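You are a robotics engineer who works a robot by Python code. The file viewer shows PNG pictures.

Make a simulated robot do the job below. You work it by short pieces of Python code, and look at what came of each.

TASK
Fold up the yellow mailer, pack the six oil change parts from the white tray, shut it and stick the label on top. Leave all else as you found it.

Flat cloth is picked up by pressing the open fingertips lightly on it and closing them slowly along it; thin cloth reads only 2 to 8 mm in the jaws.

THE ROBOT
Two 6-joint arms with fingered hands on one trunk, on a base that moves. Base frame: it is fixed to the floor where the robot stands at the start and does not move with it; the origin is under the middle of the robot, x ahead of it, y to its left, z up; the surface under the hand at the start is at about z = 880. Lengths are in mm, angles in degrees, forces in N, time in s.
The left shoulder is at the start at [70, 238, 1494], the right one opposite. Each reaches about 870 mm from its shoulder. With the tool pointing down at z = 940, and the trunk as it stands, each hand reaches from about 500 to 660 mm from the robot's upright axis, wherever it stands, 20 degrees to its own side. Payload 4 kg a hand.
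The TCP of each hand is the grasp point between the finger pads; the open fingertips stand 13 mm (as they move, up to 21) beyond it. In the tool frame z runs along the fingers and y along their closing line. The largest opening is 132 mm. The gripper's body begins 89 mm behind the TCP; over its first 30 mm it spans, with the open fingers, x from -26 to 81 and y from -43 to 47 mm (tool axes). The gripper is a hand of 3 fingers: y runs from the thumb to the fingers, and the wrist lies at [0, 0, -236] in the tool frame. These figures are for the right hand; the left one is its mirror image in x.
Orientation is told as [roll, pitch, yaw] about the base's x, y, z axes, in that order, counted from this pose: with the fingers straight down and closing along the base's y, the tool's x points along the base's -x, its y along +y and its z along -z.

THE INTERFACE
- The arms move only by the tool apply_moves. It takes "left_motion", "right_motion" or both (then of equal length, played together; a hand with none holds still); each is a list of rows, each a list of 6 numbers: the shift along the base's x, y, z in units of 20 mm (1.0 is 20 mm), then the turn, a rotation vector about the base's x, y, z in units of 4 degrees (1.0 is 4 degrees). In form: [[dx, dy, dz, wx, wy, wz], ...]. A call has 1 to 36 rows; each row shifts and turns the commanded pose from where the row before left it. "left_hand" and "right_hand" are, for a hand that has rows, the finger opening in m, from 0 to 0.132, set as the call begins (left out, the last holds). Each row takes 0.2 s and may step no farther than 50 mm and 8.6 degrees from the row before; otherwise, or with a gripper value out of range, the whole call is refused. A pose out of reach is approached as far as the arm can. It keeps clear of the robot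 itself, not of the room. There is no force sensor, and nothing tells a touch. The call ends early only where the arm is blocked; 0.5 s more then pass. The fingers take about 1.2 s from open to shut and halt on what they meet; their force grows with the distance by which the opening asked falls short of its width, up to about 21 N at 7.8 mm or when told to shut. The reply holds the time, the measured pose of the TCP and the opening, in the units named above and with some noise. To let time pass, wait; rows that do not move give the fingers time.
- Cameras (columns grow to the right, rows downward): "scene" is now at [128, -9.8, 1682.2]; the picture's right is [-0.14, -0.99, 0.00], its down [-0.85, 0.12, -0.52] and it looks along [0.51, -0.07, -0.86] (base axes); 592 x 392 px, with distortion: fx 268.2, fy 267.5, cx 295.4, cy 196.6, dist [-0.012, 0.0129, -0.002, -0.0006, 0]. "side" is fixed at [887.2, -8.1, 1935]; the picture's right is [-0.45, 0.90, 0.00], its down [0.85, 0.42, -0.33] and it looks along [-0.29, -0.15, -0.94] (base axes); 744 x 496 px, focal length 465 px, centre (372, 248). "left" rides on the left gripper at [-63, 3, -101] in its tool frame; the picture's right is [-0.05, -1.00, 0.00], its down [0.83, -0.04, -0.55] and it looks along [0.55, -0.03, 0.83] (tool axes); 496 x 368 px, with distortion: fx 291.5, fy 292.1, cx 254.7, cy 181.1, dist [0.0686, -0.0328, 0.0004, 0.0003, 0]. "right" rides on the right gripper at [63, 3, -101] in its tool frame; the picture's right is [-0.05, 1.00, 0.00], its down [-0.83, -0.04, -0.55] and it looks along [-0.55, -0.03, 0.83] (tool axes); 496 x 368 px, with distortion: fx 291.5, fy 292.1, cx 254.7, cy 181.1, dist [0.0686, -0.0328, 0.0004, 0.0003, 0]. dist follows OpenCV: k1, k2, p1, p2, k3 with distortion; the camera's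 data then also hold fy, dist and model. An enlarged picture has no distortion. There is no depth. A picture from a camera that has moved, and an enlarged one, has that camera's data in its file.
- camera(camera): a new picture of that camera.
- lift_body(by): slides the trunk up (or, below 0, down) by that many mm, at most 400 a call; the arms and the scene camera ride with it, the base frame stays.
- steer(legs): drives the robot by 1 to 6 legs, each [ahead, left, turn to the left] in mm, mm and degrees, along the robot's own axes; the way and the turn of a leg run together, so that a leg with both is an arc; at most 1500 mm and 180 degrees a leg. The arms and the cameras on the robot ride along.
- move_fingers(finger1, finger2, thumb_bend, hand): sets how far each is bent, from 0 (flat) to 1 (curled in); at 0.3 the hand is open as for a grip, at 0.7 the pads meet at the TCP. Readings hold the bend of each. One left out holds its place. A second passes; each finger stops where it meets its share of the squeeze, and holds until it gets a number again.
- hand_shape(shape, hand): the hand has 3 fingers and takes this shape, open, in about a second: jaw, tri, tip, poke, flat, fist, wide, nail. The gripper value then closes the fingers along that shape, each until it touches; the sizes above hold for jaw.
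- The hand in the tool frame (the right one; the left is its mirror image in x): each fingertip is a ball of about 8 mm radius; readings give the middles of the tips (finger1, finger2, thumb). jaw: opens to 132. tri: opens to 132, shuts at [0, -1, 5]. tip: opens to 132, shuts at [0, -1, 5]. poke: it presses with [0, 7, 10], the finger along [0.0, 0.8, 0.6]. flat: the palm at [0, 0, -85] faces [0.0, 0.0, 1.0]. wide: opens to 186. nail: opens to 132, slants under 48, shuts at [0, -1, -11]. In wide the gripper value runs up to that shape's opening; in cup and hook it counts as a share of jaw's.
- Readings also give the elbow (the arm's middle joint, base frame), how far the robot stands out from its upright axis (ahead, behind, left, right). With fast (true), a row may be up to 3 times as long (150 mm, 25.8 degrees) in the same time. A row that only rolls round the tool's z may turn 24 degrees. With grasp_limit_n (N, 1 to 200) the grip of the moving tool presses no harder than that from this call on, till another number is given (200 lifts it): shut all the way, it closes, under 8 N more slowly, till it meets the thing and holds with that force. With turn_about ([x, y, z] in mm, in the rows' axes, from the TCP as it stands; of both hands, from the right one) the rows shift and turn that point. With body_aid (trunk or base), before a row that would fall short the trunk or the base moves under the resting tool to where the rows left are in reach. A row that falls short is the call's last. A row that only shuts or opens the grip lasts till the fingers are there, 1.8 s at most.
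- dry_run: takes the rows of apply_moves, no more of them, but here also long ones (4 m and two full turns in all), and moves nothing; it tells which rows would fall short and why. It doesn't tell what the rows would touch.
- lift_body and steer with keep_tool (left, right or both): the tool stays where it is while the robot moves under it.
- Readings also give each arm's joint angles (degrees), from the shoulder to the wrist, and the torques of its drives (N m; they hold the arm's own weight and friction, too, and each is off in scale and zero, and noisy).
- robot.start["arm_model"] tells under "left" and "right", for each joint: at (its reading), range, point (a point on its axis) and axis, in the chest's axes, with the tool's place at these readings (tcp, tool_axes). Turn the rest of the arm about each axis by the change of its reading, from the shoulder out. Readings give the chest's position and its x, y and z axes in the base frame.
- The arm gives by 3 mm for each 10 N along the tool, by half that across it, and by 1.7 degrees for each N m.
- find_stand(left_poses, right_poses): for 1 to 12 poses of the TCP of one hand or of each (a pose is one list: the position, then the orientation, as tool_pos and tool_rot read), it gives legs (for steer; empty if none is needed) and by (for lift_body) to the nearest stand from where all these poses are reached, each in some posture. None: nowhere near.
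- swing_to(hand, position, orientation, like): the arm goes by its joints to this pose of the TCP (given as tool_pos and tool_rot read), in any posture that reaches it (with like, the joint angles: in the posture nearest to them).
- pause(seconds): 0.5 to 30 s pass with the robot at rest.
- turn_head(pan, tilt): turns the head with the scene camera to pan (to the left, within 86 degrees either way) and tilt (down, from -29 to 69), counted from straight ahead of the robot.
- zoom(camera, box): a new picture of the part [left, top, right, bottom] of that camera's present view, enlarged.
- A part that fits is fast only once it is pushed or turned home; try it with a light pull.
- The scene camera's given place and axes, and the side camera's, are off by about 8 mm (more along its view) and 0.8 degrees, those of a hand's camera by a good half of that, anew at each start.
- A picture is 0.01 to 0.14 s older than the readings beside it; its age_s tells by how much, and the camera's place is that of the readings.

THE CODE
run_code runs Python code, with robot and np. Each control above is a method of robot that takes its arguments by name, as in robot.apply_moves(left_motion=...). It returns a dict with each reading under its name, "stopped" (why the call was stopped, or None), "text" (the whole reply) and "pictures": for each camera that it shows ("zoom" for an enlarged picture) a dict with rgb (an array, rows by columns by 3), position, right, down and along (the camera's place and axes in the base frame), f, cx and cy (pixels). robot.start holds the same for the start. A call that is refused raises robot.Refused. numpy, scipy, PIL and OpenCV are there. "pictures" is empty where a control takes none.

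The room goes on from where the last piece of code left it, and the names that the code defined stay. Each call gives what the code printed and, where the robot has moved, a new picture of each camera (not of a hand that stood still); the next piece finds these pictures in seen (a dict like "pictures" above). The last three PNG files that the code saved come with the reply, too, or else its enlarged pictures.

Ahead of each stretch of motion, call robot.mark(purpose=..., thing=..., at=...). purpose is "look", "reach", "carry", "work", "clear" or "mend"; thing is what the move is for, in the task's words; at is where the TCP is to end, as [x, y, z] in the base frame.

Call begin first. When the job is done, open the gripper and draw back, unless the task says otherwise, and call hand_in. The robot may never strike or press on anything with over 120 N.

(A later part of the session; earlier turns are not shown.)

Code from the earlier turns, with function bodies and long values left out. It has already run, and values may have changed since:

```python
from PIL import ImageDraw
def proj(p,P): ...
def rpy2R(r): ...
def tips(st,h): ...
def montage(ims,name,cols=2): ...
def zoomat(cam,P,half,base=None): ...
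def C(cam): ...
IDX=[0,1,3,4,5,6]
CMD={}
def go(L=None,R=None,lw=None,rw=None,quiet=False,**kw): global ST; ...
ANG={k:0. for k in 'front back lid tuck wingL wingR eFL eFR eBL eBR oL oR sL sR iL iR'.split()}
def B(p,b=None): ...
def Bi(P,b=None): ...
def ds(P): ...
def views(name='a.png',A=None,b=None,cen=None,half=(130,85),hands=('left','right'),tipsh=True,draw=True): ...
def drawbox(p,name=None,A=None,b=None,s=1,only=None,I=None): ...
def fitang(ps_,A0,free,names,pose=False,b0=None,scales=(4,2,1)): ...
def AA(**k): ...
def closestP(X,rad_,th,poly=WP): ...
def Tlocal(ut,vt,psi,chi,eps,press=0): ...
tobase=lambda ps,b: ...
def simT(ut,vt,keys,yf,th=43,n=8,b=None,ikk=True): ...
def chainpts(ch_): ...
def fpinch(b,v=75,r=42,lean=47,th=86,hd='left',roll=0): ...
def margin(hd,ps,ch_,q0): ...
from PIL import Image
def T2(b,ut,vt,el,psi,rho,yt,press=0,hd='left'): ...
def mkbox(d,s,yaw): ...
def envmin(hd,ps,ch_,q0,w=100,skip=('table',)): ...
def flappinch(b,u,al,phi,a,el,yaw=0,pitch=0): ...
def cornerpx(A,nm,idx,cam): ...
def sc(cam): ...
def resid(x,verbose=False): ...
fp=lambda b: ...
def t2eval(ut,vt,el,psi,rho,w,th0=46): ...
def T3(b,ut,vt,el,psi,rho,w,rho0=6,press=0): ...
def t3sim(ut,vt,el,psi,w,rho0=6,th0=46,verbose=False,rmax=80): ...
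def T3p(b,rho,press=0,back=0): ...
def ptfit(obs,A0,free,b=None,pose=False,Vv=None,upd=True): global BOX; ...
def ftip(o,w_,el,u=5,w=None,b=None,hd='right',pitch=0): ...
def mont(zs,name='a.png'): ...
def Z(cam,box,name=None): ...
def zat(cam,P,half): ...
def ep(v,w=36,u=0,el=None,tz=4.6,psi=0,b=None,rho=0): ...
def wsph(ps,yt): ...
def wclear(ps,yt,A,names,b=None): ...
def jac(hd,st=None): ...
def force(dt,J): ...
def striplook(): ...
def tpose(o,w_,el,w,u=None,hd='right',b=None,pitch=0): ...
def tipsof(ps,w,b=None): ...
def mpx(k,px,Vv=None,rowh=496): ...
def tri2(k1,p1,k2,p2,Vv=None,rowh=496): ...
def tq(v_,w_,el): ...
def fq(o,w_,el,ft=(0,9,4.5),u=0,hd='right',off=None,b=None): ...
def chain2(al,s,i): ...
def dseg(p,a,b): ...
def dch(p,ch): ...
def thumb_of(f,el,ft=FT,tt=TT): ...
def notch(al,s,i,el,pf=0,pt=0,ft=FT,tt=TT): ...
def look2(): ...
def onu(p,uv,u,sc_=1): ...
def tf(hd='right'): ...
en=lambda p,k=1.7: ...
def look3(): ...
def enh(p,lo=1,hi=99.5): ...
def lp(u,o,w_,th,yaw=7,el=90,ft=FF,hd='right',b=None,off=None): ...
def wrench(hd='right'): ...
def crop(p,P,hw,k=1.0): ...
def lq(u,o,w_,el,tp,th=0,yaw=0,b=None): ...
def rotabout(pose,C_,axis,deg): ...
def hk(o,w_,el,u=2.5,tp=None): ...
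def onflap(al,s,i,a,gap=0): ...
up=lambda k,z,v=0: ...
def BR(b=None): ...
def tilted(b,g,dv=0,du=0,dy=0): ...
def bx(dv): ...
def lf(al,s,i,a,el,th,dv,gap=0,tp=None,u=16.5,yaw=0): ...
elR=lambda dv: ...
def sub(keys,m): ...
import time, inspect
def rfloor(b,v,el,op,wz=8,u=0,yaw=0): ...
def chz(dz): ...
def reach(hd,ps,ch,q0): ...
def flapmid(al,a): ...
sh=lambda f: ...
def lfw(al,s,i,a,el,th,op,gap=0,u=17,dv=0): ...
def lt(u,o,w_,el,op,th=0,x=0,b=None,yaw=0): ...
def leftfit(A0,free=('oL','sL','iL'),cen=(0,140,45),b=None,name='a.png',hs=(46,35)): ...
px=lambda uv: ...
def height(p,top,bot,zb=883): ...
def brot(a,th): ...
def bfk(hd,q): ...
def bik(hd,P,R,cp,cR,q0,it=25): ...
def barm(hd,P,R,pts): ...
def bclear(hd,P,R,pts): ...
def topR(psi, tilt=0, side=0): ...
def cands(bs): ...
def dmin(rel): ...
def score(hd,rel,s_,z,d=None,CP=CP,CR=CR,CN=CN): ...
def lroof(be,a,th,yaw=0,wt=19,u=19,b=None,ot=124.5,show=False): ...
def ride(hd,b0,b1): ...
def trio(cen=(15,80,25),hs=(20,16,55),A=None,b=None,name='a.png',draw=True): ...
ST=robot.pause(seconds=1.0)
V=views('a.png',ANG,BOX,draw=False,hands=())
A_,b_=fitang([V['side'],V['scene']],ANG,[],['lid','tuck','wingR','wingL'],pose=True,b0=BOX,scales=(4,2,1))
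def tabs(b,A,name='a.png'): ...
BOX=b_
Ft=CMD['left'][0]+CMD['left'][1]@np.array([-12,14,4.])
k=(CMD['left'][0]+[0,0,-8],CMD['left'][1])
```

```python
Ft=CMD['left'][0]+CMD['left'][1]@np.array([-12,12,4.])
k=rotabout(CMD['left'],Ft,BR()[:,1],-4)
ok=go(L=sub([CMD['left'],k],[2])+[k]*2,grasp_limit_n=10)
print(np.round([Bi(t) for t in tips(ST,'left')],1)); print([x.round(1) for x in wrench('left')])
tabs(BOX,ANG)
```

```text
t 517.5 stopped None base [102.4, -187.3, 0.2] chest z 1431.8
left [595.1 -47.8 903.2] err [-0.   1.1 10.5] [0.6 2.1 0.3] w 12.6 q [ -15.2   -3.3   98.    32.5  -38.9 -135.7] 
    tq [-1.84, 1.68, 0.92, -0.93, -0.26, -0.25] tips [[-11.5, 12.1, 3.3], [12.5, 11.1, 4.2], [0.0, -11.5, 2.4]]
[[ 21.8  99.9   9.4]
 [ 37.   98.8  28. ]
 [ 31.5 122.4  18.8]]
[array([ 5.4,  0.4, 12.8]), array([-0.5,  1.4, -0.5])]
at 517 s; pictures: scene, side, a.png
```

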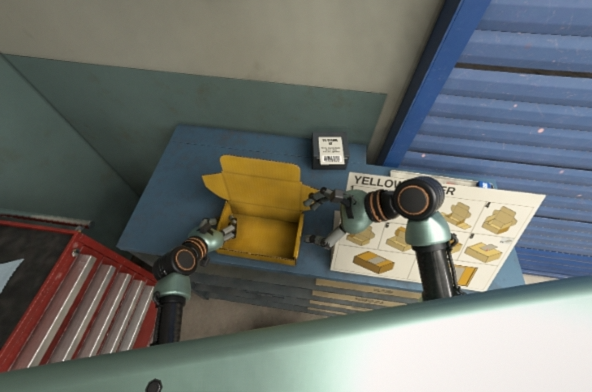

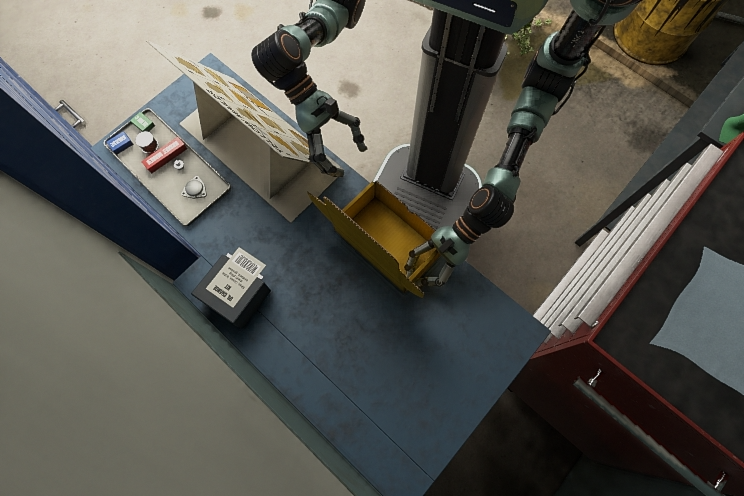

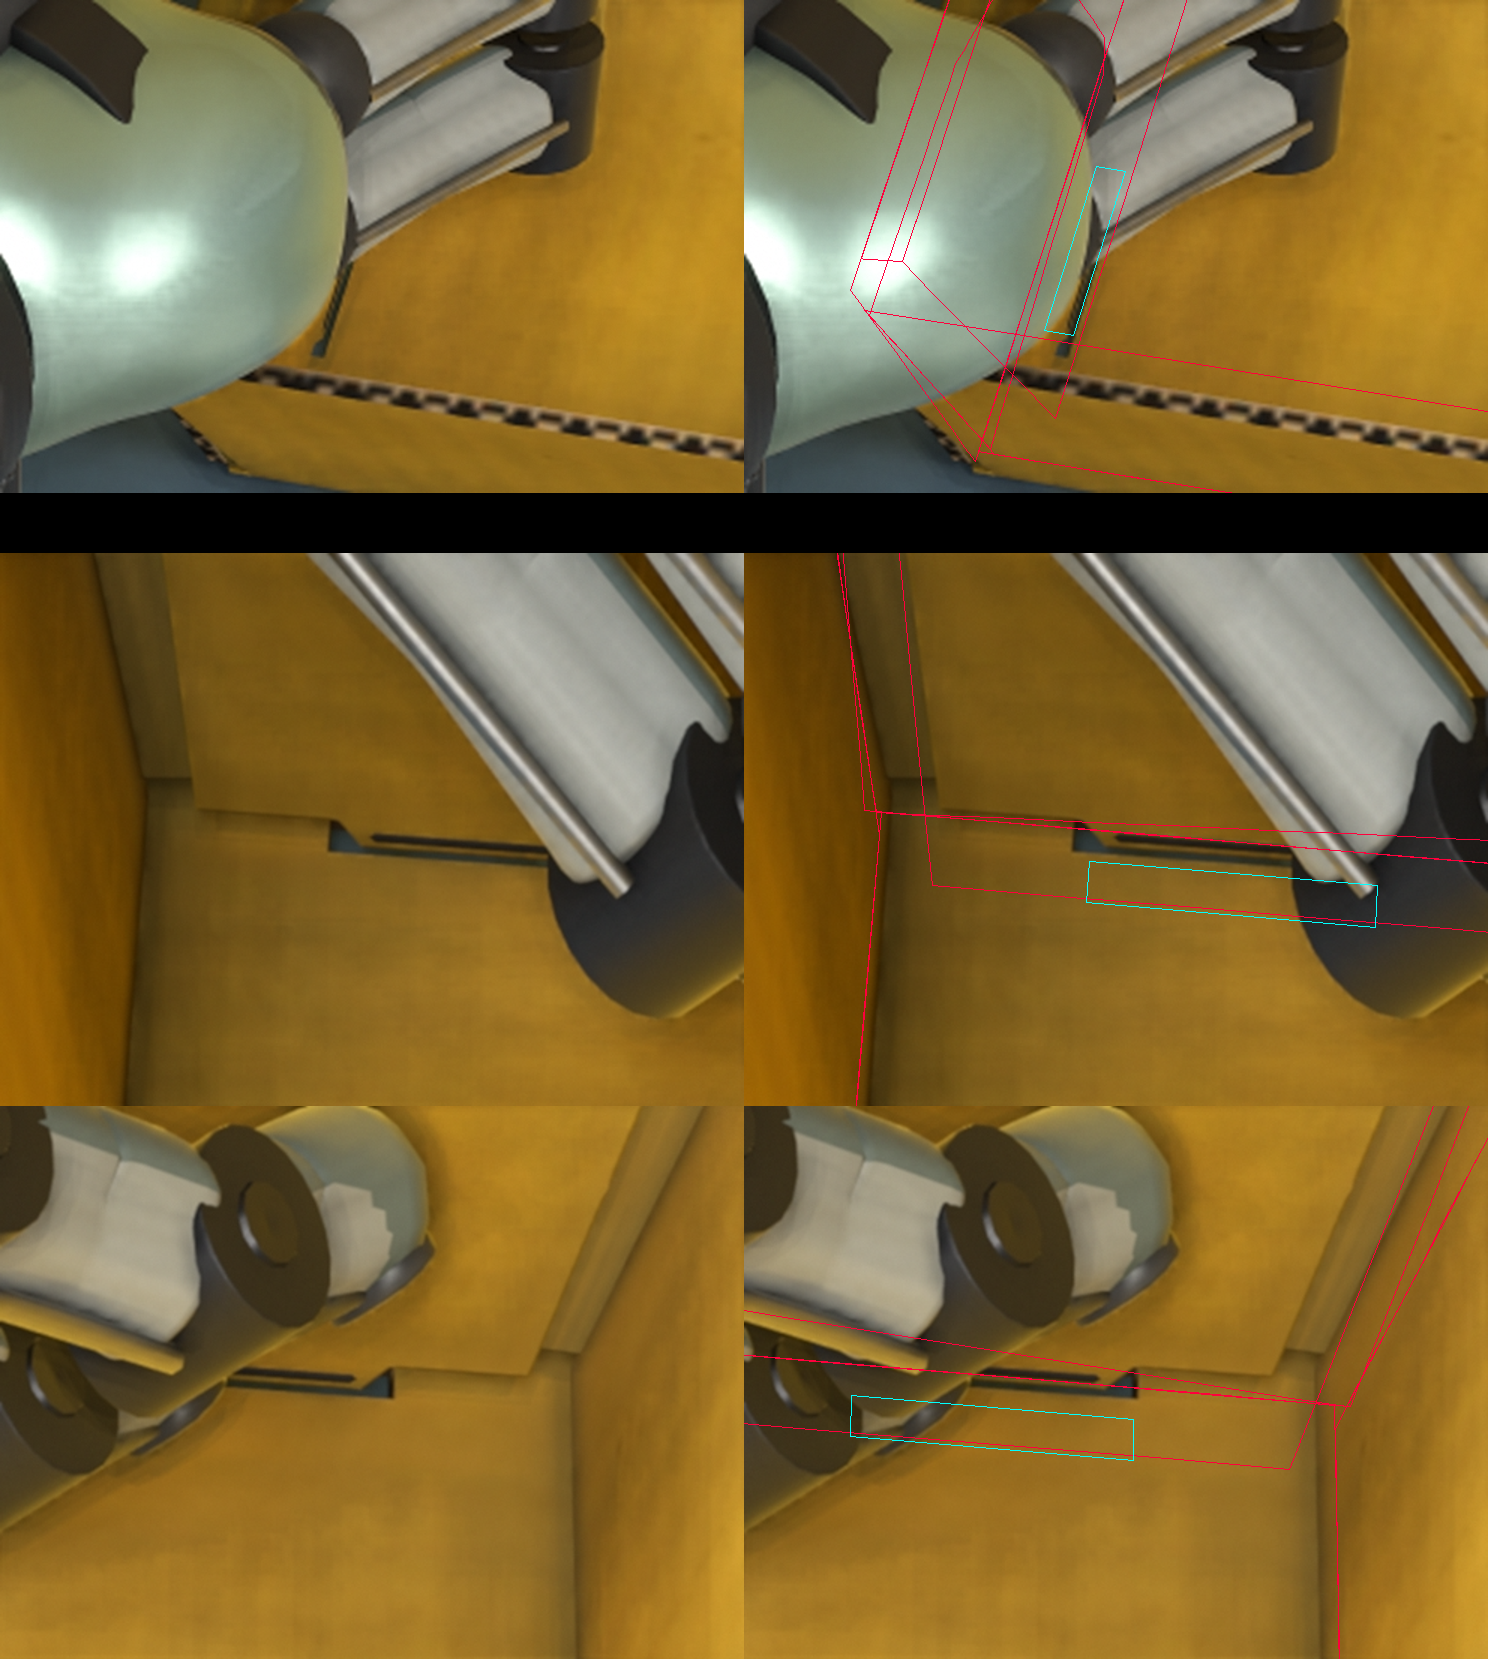

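```python
Ft=CMD['left'][0]+CMD['left'][1]@np.array([-12,12,4.])
k=rotabout(CMD['left'],Ft,BR()[:,1],-3.5);k=(k[0]+[0,0,-5],k[1])
ok=go(L=sub([CMD['left'],k],[3])+[k]*2,grasp_limit_n=7)
print(np.round([Bi(t) for t in tips(ST,'left')],1)); print([x.round(1) for x in wrench('left')])
tabs(BOX,ANG)
```

```text
t 518.6 stopped None base [102.4, -187.3, 0.2] chest z 1432.5
left [598.1 -48.  903.6] err [ 3.7  0.6 15.6] [0.6 2.9 0.4] w 14.1 q [ -15.4   -2.7   96.6   37.3  -35.6 -139.6] 
    tq [-6.66, 4.27, -4.87, -2.09, -1.37, -0.61] tips [[-12.3, 13.5, 3.6], [12.5, 11.1, 4.2], [0.0, -10.1, 2.0]]
[[ 24.9  99.2   8.7]
 [ 39.5  99.6  28.8]
 [ 33.9 121.8  19.6]]
[array([ 5.9, -3.7, 26.7]), array([-0.2,  2.2,  0.4])]
at 519 s; pictures: scene, left, side, a.png
```

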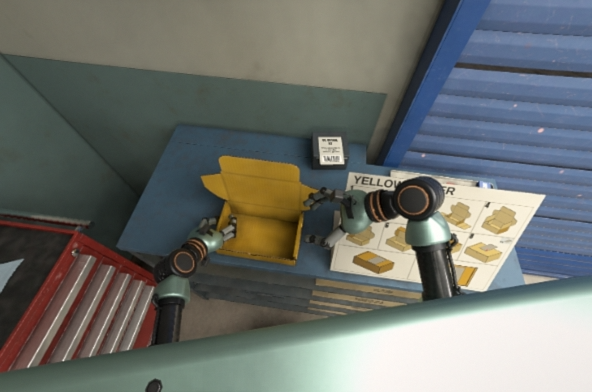

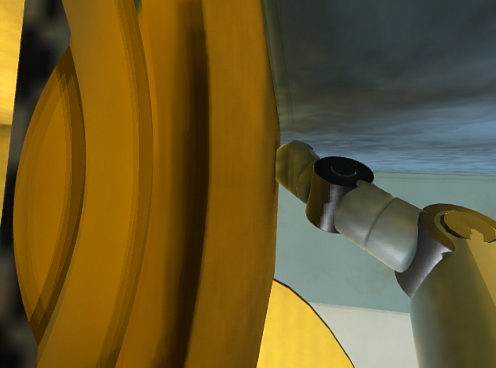

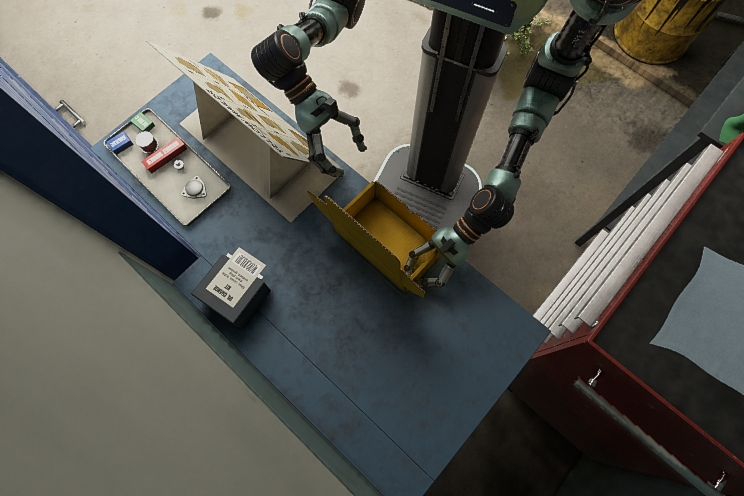

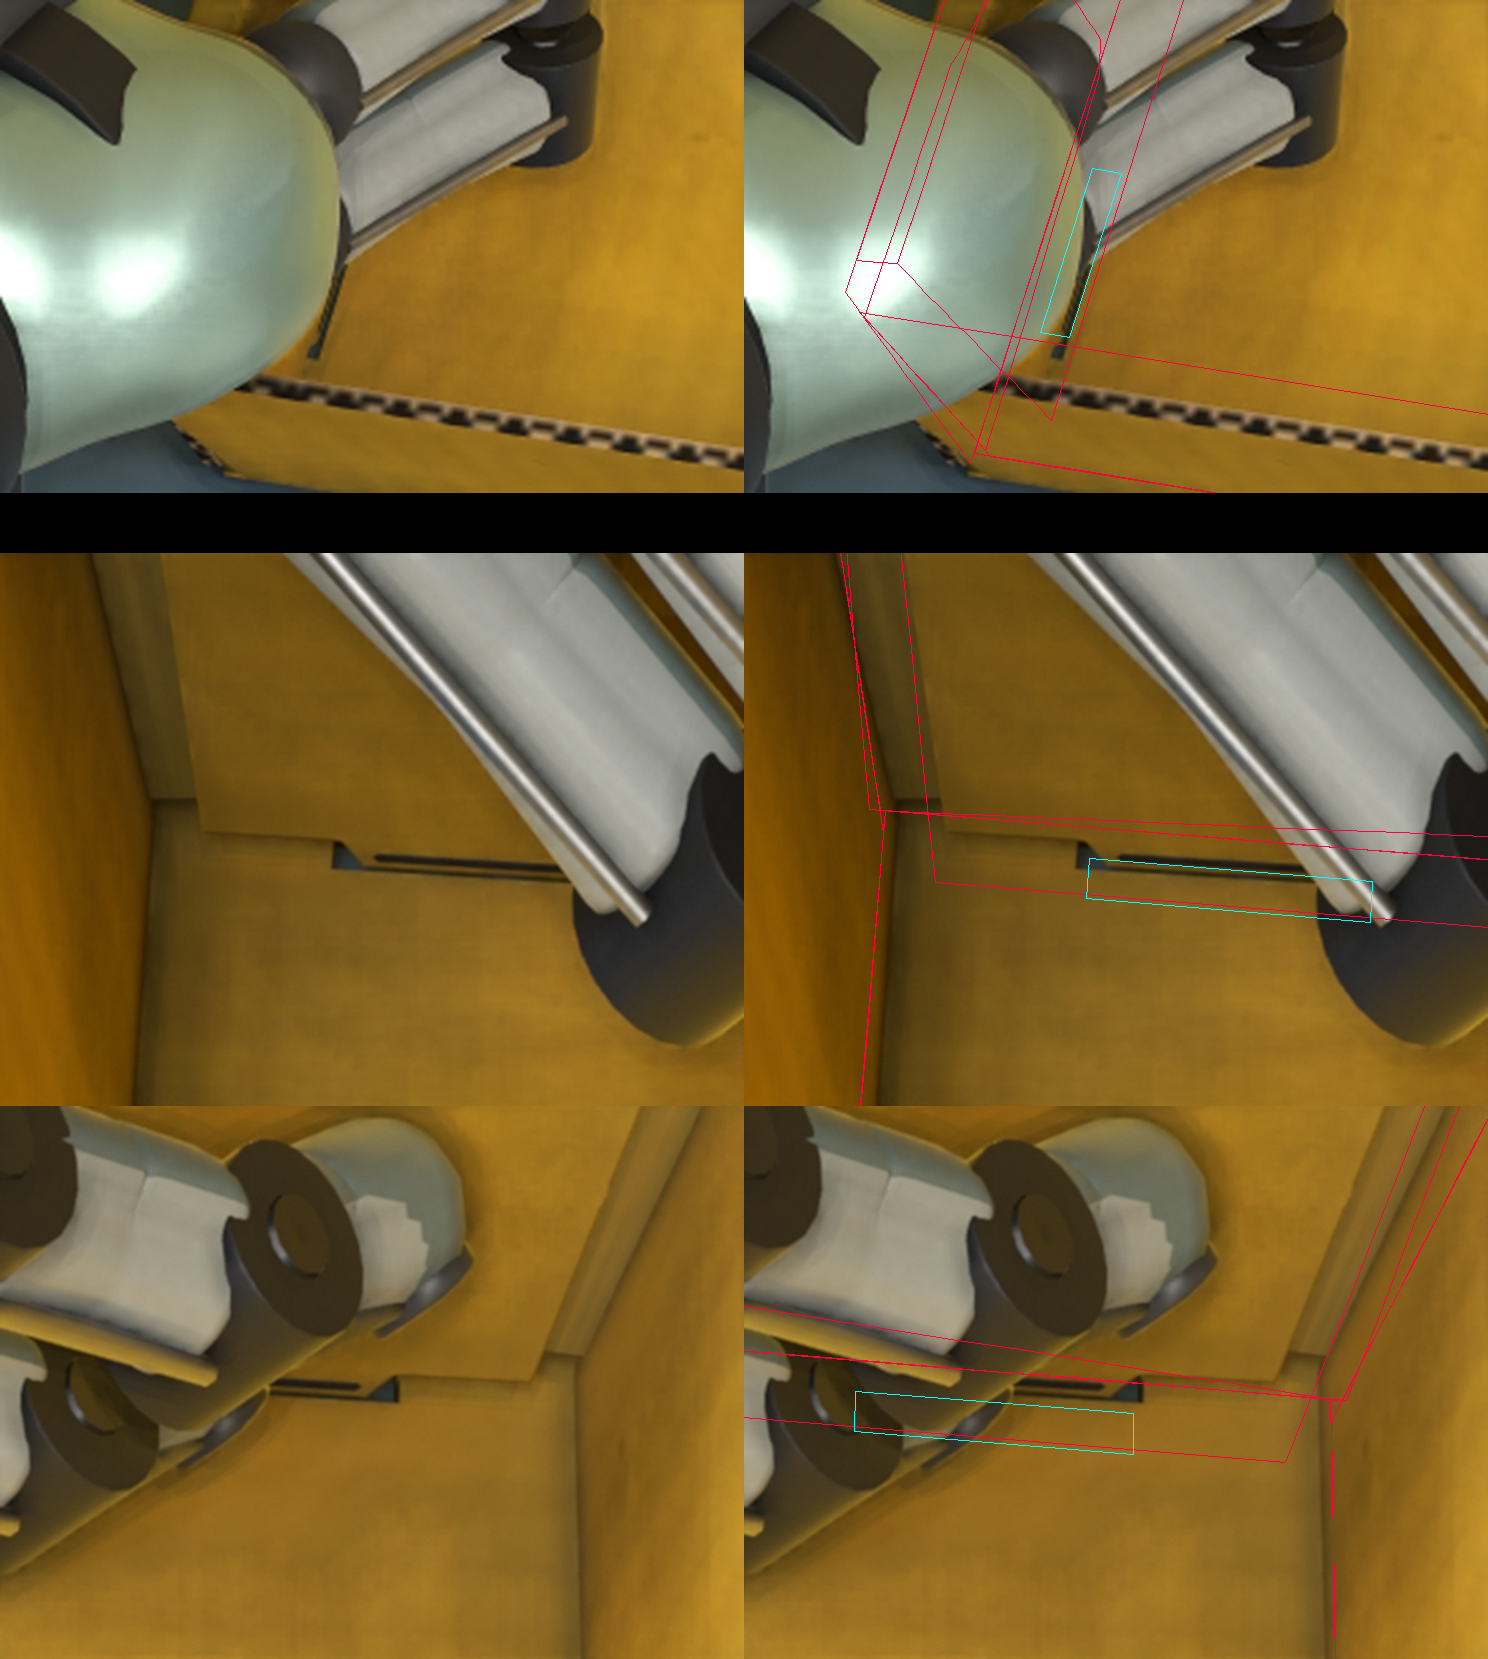

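```python
Pm=np.array(ST['left_tool_pos']);Rm=rpy2R(ST['left_tool_rot']);Rb=BR().T@Rm
print(Rb.round(3), 'theta',np.degrees(np.arctan2(Rb[0,2],-Rb[2,2])))
for n,t in (('tcp',[0,0,0]),('cam',[-63,3,-101]),('palm',[0,0,-85]),('palmlow',[-26,0,-89]),('palmc',[0,0,-112])): print(n,Bi(Pm+Rm@np.array(t,float)).round(1),ds(Pm+Rm@np.array(t,float)).round())
for n,X in (('strip front',[-62,108,72]),('strip -50',[-50,108,72]),('strip -40',[-40,108,72]),('outer corner',[-68,114,70])): print(n,((B(X)-Pm)@Rm).round(1))
ims=[]
for cam,P,hf in (('scene',[-60,108,45],24),('side',[-40,108,45],24)):
    p=zat(cam,B(P),hf); ims+=[Image.fromarray(p['rgb']).resize((744,496),Image.BICUBIC)]
p=C('right');ims+=[Image.fromarray(p['rgb']).resize((744,552),Image.BICUBIC)]
p=zat('scene',B([62,108,62]),7);ims+=[Image.fromarray(p['rgb']).resize((744,496),Image.BICUBIC)]
montage(ims,'a.png')
```

```text
[[ 0.6 -0.1  0.8]
 [-0.1 -1.  -0.1]
 [ 0.8  0.  -0.6]] theta 55.391295118677434
tcp [ 30.8 112.1  20.8] [121. 306. 904.]
cam [-87.3 126.6  25.7] [  4. 289. 908.]
palm [-38.6 122.7  68.7] [ 52. 294. 951.]
palmlow [-56.4 125.2  49.5] [ 35. 291. 932.]
palmc [-60.7 126.1  83.9] [ 30. 290. 967.]
strip front [  -9.2   18.  -104.1]
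strip -50 [ -2.5  16.3 -94.3]
strip -40 [  3.1  14.8 -86.1]
outer corner [ -14.6   13.  -108.6]
at 519 s; pictures: a.png
```

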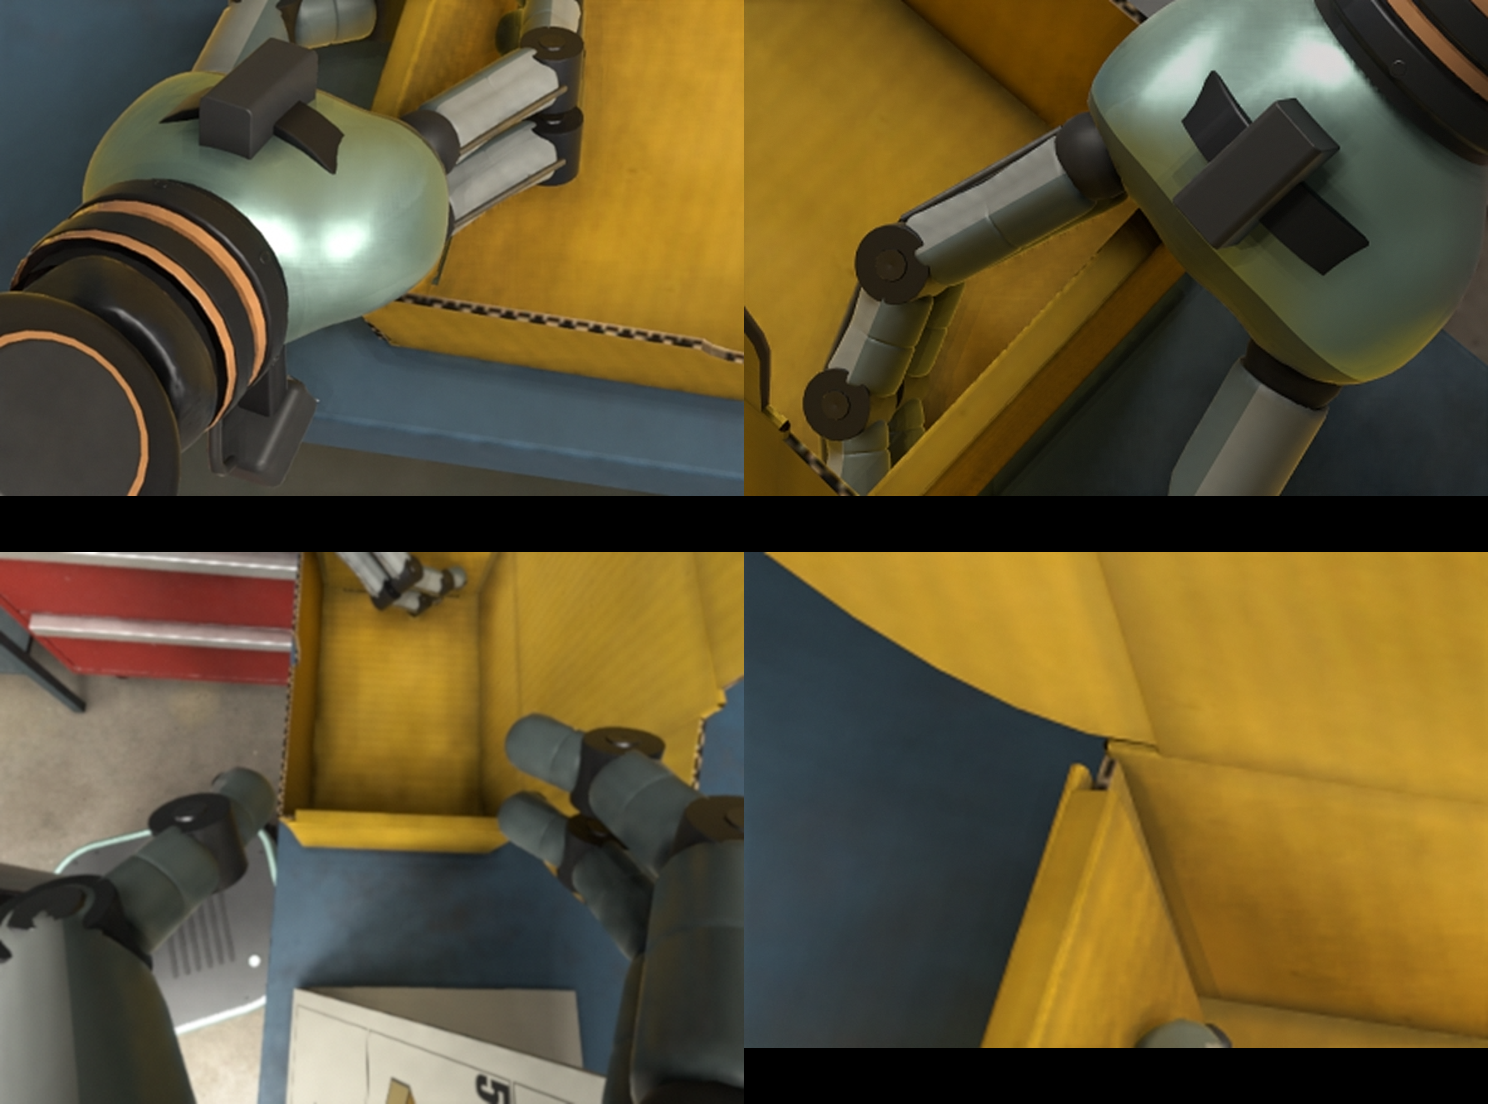

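```python
Ft=CMD['left'][0]+CMD['left'][1]@np.array([-12,12,4.])
k=rotabout(CMD['left'],Ft,BR()[:,1],-4);k=(k[0]+[0,0,-2.5],k[1])
ok=go(L=sub([CMD['left'],k],[3])+[k]*2)
print(np.round([Bi(t) for t in tips(ST,'left')],1)); print([x.round(1) for x in wrench('left')])
tabs(BOX,ANG)
```

```text
t 519.7 stopped None base [102.3, -187.2, 0.2] chest z 1431.4
left [596.8 -49.3 907.8] err [ 3.2 -0.9 22. ] [ 0.5  1.6 -0.9] w 14.0 q [ -16.3   -1.9   94.8   49.2  -30.9 -151.6] 
    tq [-9.69, 2.91, -7.79, -2.03, -1.8, -0.71] tips [[-12.3, 13.5, 3.6], [12.5, 11.1, 4.2], [-0.2, -10.9, 1.7]]
[[ 24.8  97.8  12.3]
 [ 37.6  97.7  33.7]
 [ 33.1 121.   24.1]]
[array([ 6.9,  1.2, 33.7]), array([-0.1,  3.6,  0.3])]
at 520 s; pictures: scene, left, side, a.png
```

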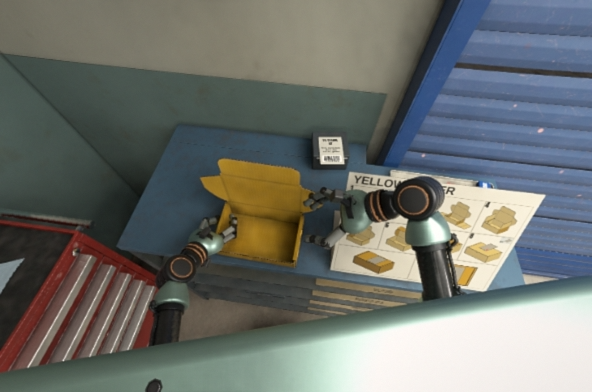

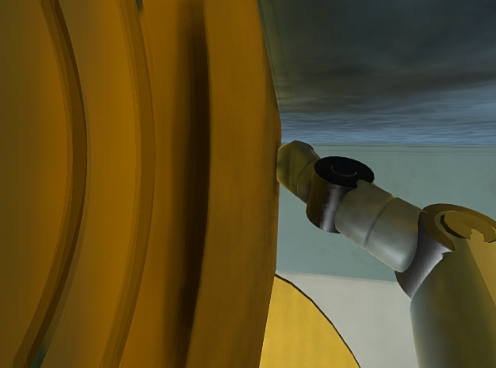

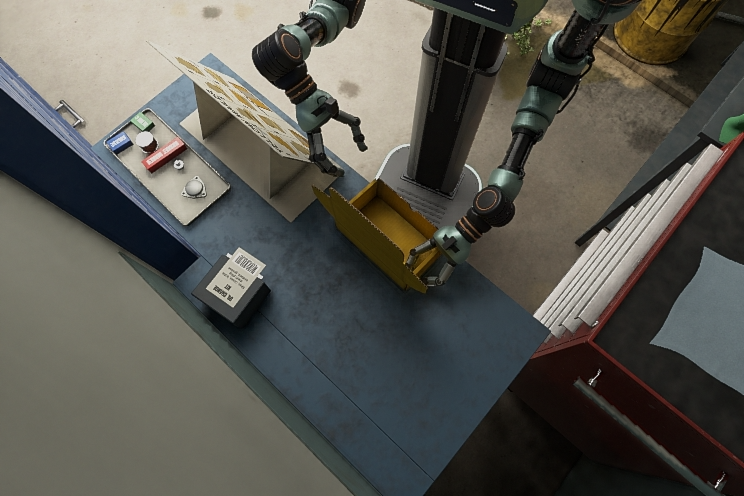

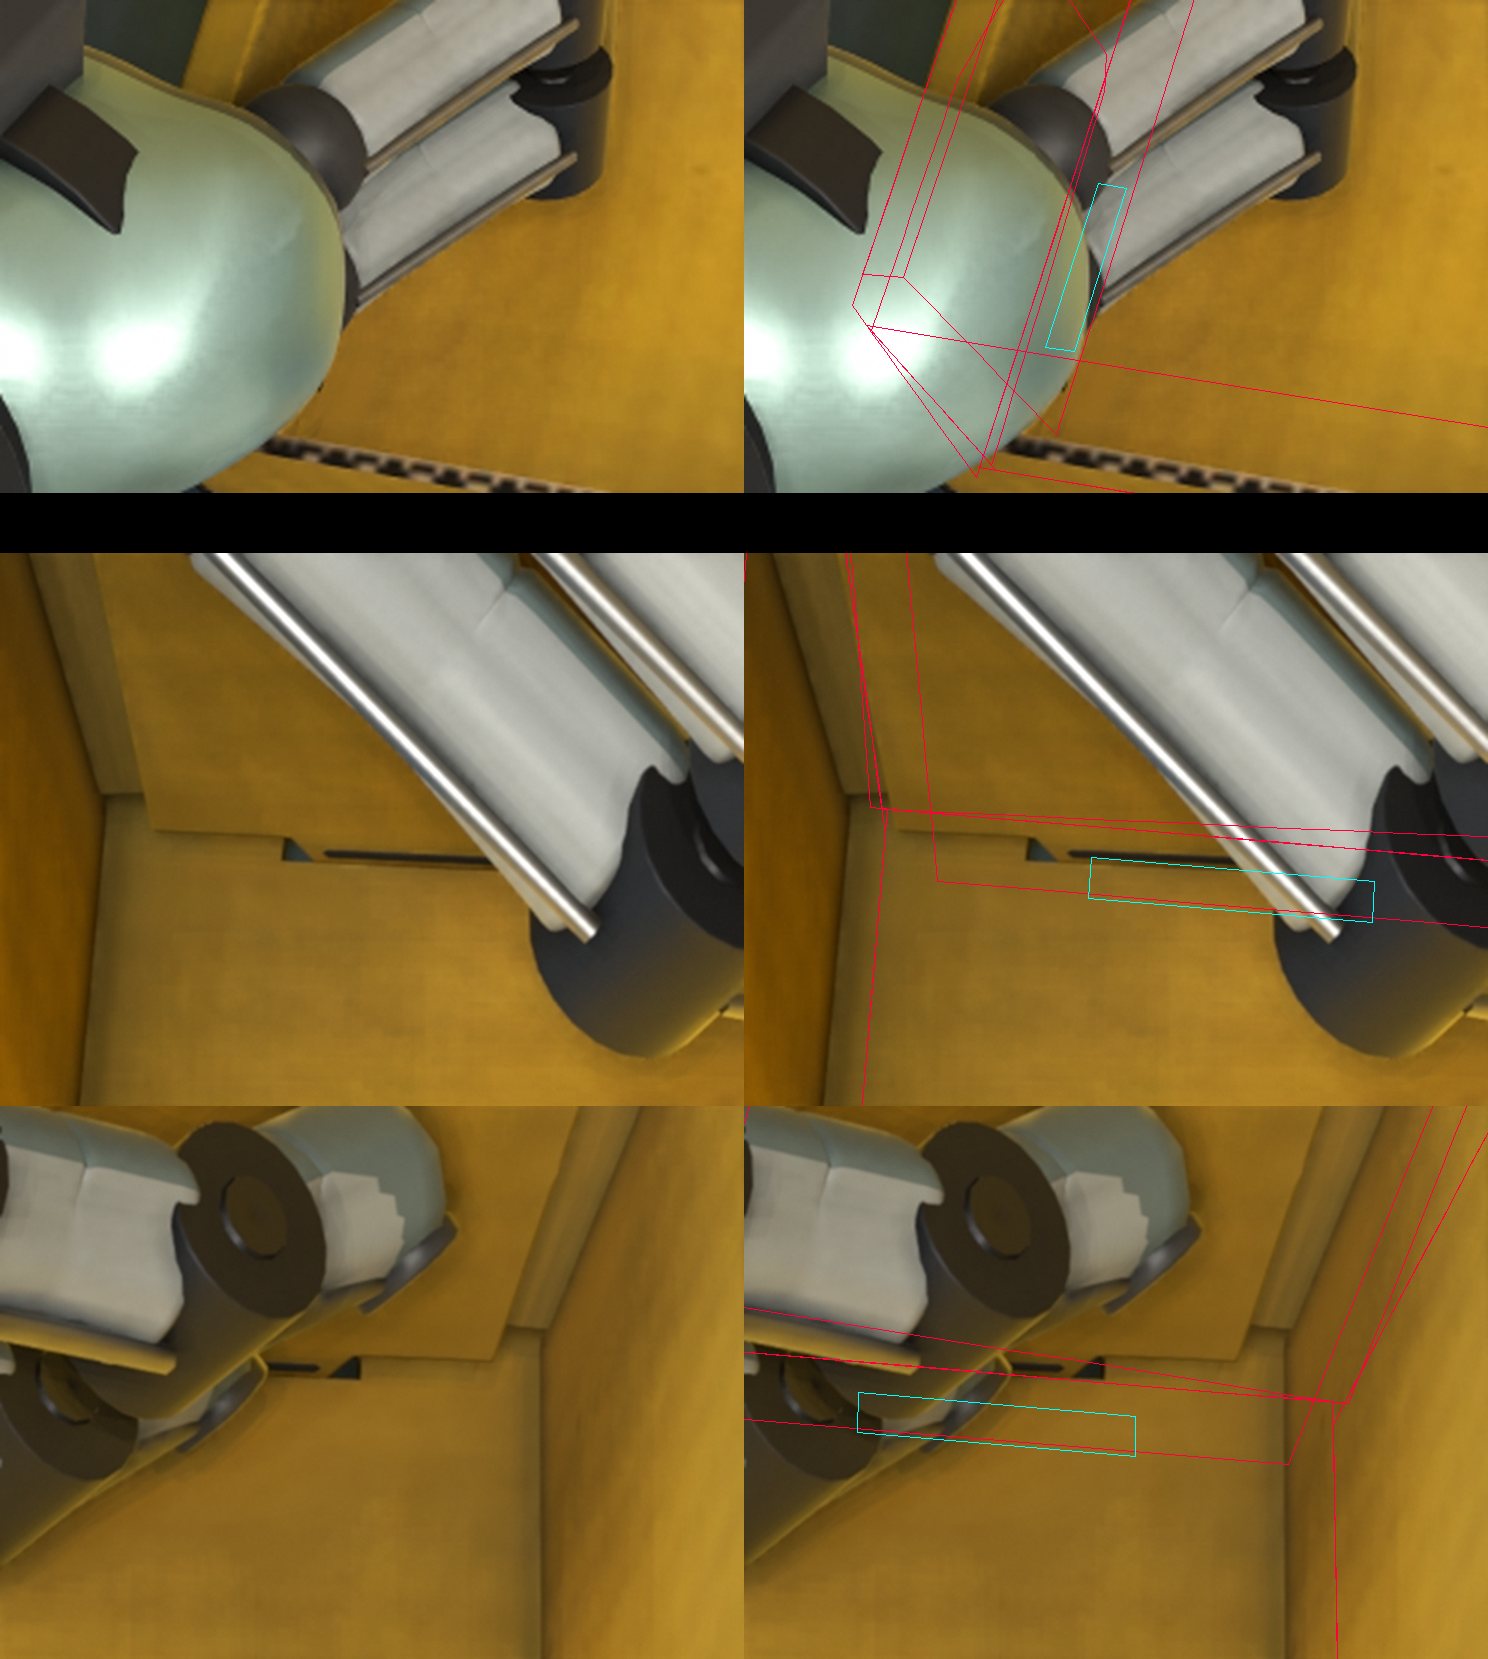

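```python
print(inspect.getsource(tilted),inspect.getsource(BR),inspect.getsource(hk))
ims=[]
for cam,P,hf in (('side',[-35,-104,3],10),('side',[0,-60,30],50),('scene',[0,0,40],55)):
    p=zat(cam,B(P),hf); ims+=[Image.fromarray(p['rgb']).resize((744,496),Image.BICUBIC)]
p=zoomat('right',B([-35,103,4]),10,C('right'));ims+=[Image.fromarray(p['rgb']).resize((744,552),Image.BICUBIC)]
montage(ims,'a.png')
Rm=rpy2R(ST['left_tool_rot']);Rb=BR().T@Rm;print('theta',np.degrees(np.arctan2(Rb[0,2],-Rb[2,2])))
```

```text
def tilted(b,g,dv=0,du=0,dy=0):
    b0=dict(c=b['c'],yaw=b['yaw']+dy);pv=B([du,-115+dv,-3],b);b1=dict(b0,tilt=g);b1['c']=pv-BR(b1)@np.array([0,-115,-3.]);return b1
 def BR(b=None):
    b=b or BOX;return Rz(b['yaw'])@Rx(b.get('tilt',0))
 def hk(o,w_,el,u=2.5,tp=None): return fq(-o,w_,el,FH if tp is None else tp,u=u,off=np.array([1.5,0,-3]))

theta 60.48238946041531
at 520 s; pictures: a.png
```

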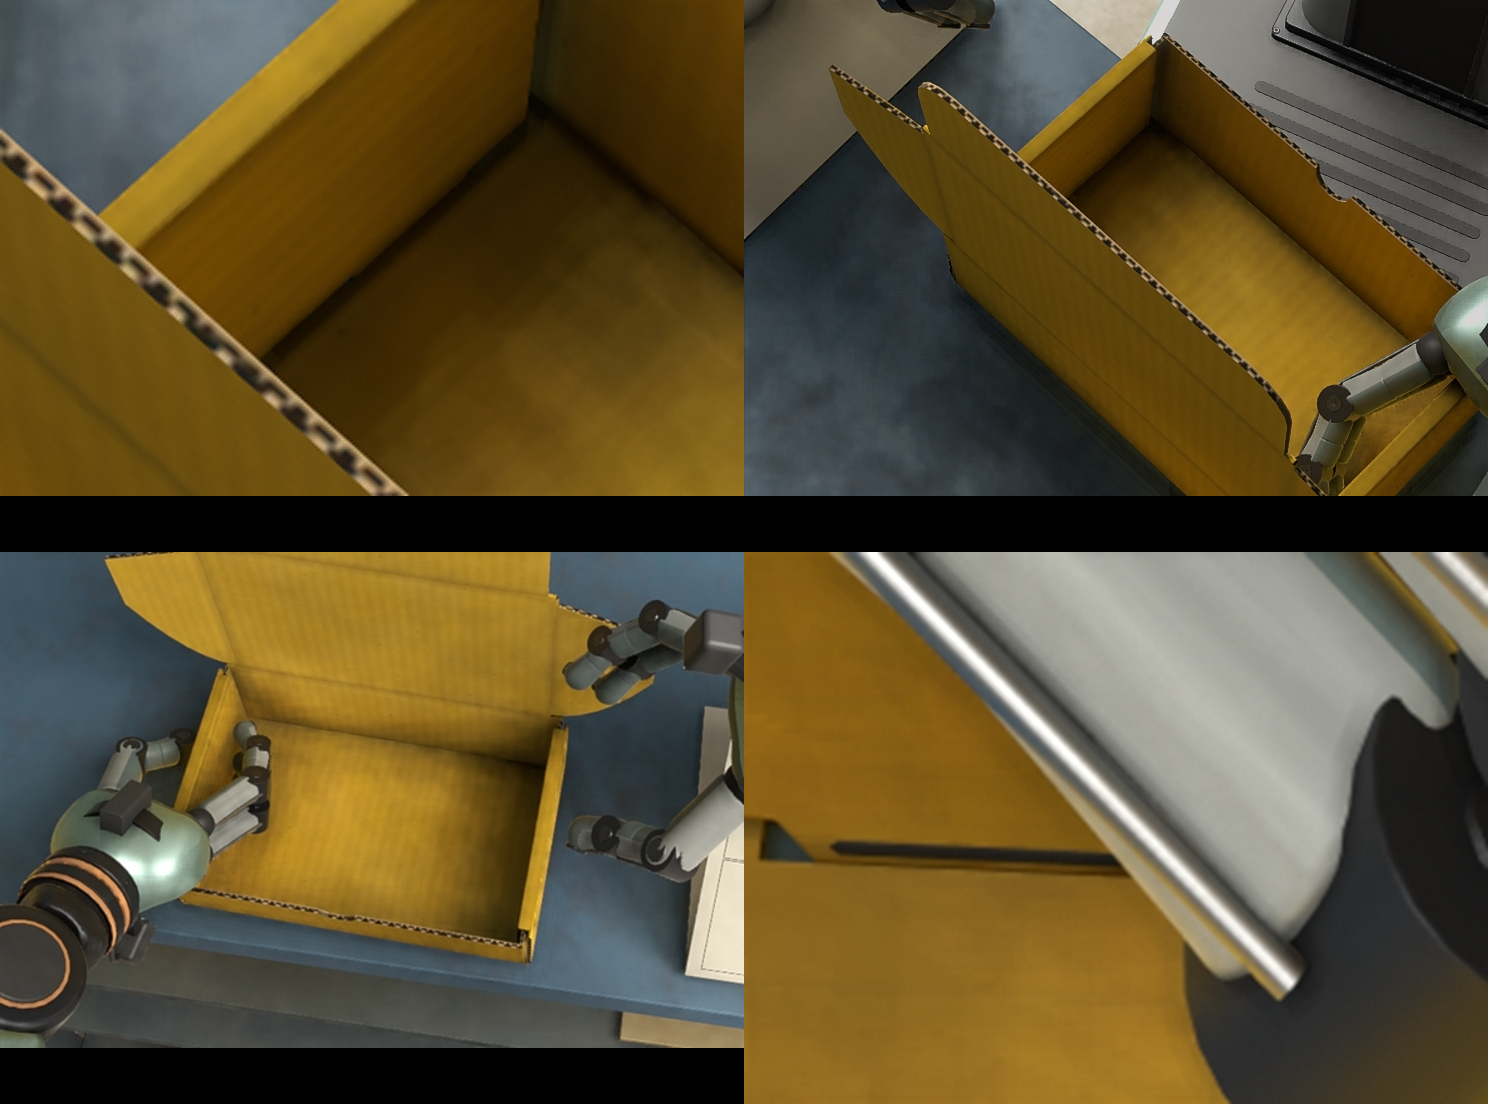

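```python
Pm=np.array(ST['left_tool_pos']);Rm=rpy2R(ST['left_tool_rot'])
Ft=CMD['left'][0]+CMD['left'][1]@np.array([-12,12.5,3.6]);print(Bi(Ft))
Rb=BR().T@CMD['left'][1];thc=np.degrees(np.arctan2(Rb[0,2],-Rb[2,2]));print(thc)
k=rotabout(CMD['left'],Ft,BR()[:,1],thc-41); k=(k[0]+[0,0,-3-Bi(Ft)[2]]+BR()@[1.5,0,0],k[1])
k0=rotabout(CMD['left'],Ft,BR()[:,1],8);k0=(k0[0]+[0,0,3],k0[1])
Lk=sub([CMD['left'],k0,k],[2,3])
robot.mark(purpose="mend",thing="yellow mailer (set it flat and work the left tabs down)",at=[float(x) for x in k[0]])
ok=go(L=Lk,grasp_limit_n=16)
print(np.round([Bi(t) for t in tips(ST,'left')],1))
tabs(BOX,ANG)
```

```text
[22.4 98.6 -9.5]
62.24234163063194
t 521.2 stopped None base [102.3, -187.3, 0.2] chest z 1430.4
left [602.5 -49.9 909.1] err [ 3.4  0.2 19.2] [-1.3 -1.8  0.1] w 12.0 q [ -10.3   -5.    99.8   20.9  -52.6 -124.9] 
    tq [-5.73, 2.64, -3.89, -2.56, -2.51, -0.13] tips [[-12.3, 13.5, 3.6], [11.6, 11.0, 4.2], [0.1, -9.7, 2.4]]
[[ 27.1  98.7  15.8]
 [ 45.1  99.3  31.8]
 [ 38.7 120.8  24.2]]
at 521 s; pictures: scene, left, side, a.png
```

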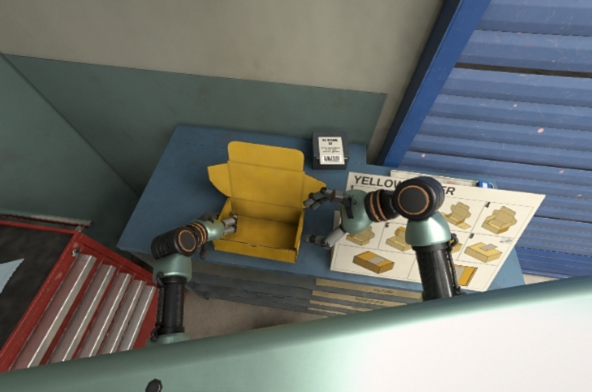

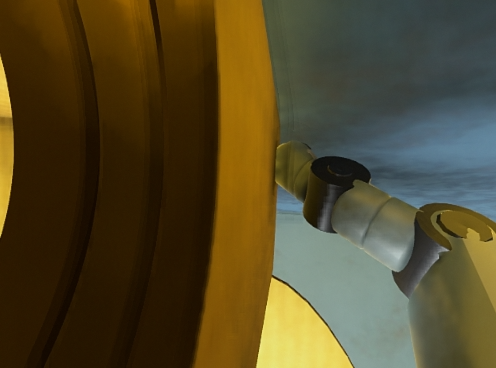

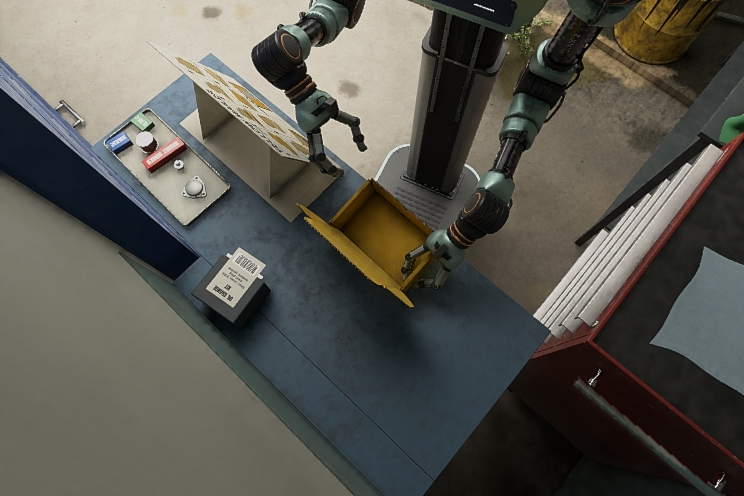

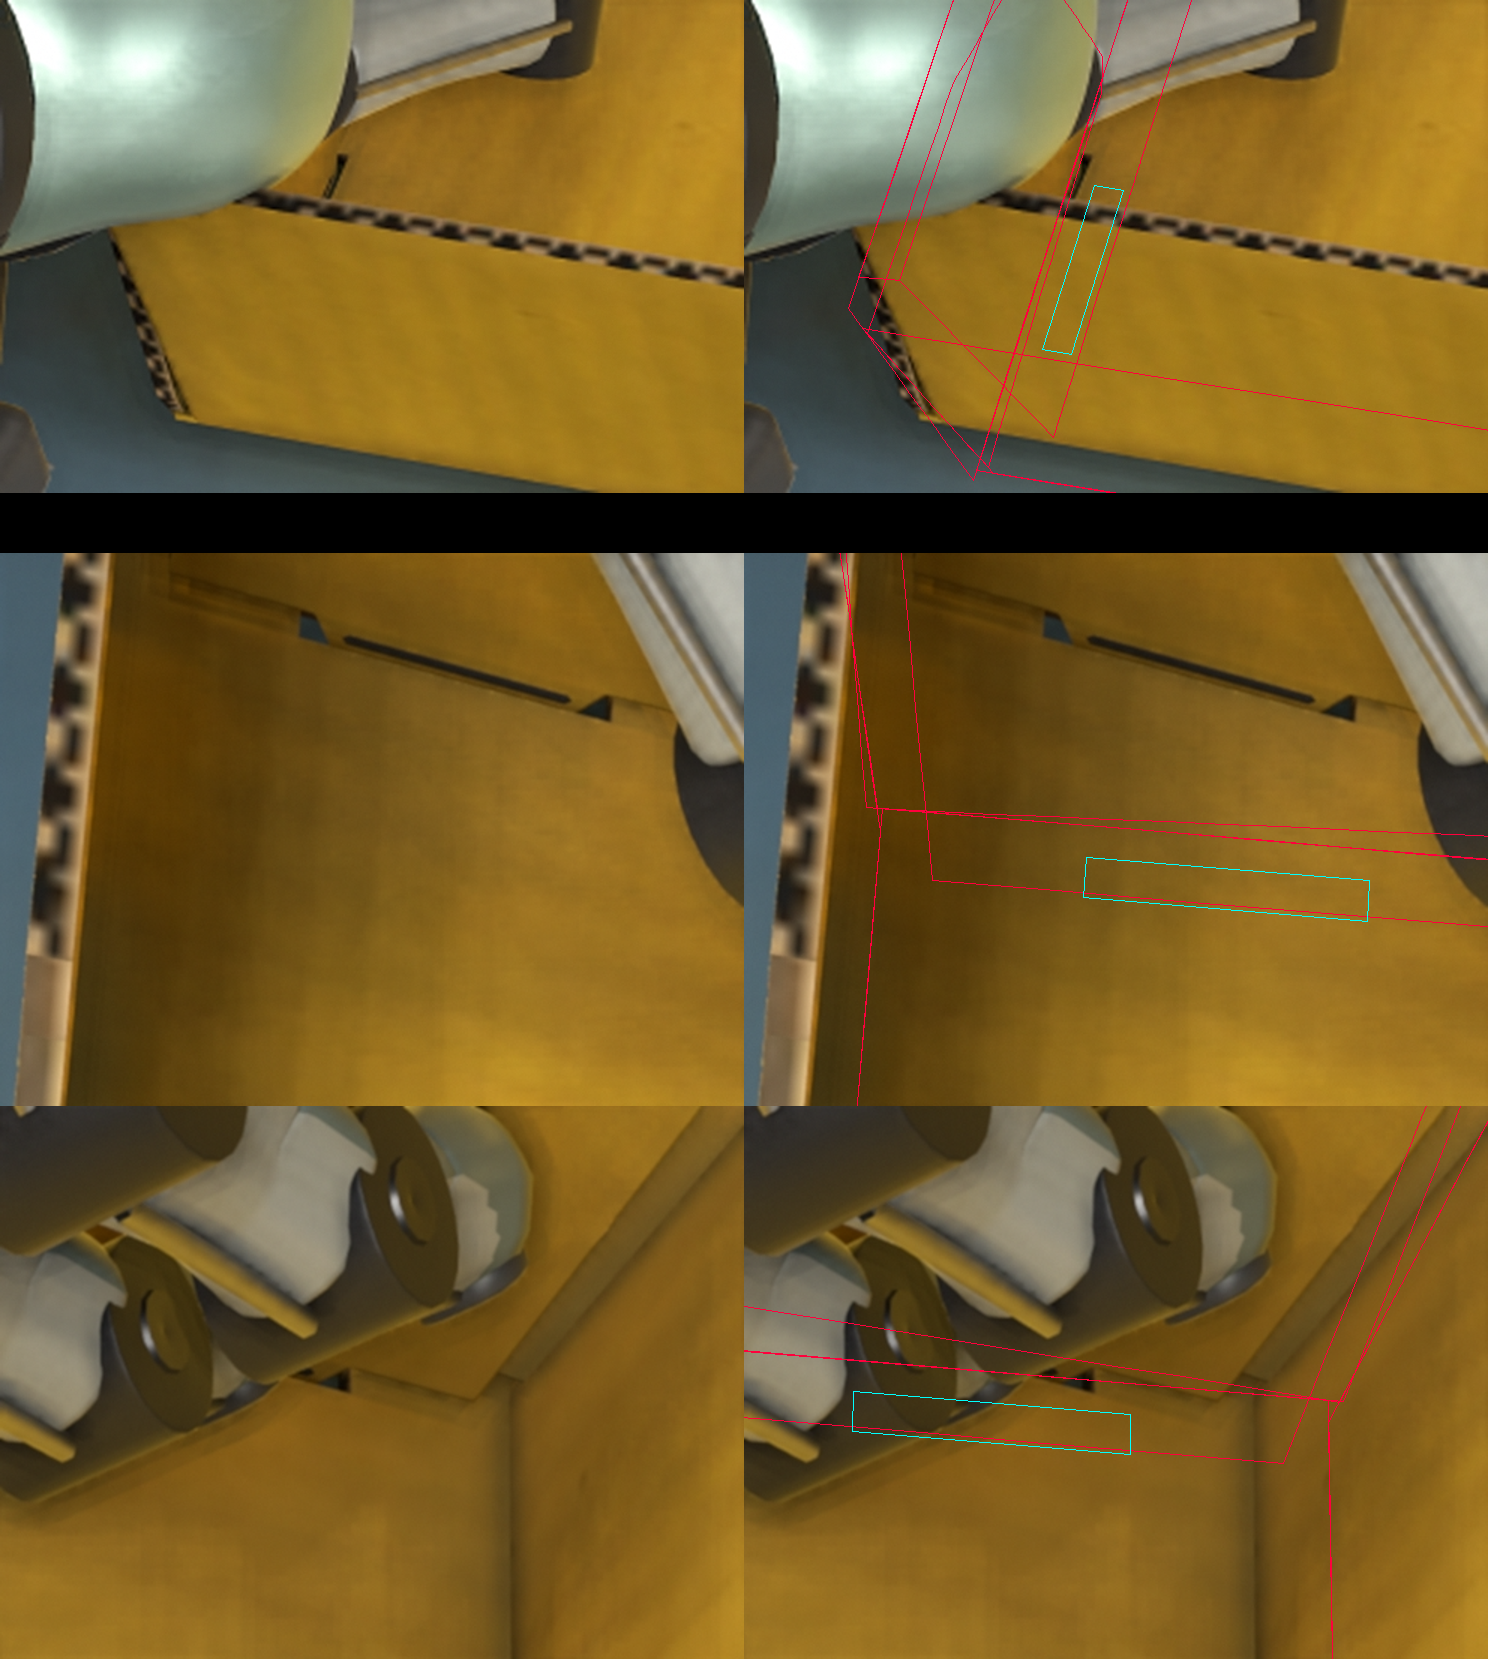

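```python
Ft=CMD['left'][0]+CMD['left'][1]@np.array([-12,12.5,3.6])
k=rotabout(CMD['left'],Ft,BR()[:,1],-11.5); k=(k[0]+[0,0,0.5],k[1])
ok=go(L=sub([CMD['left'],k],[3]))
print(np.round([Bi(t) for t in tips(ST,'left')],1))
ok=go(L=[k]*3,lw=19)
print(np.round([Bi(t) for t in tips(ST,'left')],1))
tabs(BOX,ANG)
```

```text
t 522.3 stopped None base [102.3, -187.2, 0.2] chest z 1431.5
left [597.2 -49.8 904.4] err [ 0.2 -0.4 12.5] [-0.9 -0.7  0. ] w 11.6 q [ -14.8   -3.1   97.4   34.4  -38.2 -136.9] 
    tq [-0.84, 1.96, 1.8, -1.28, -1.11, -0.02] tips [[-12.3, 13.5, 3.6], [11.6, 11.0, 4.2], [0.1, -9.7, 2.4]]
[[ 24.1  97.2   9.8]
 [ 38.9  97.8  28.7]
 [ 33.9 119.3  20.1]]
t 524.0 stopped None base [102.3, -187.2, 0.2] chest z 1431.3
left [598.5 -48.3 904.7] err [ 1.5  1.1 12.8] [-0.5 -0.7  0.3] w 18.0 q [ -14.9   -3.3   97.5   33.6  -38.2 -136.5] 
    tq [-1.9, -0.09, 1.15, -0.95, -1.12, 0.03] tips [[-11.5, 14.0, 1.8], [12.2, 15.4, 5.1], [-0.4, -13.3, 1.7]]
[[ 23.8  98.7  11.7]
 [ 40.2  95.1  28.9]
 [ 34.3 124.9  20.4]]
at 524 s; pictures: scene, left, side, a.png
```

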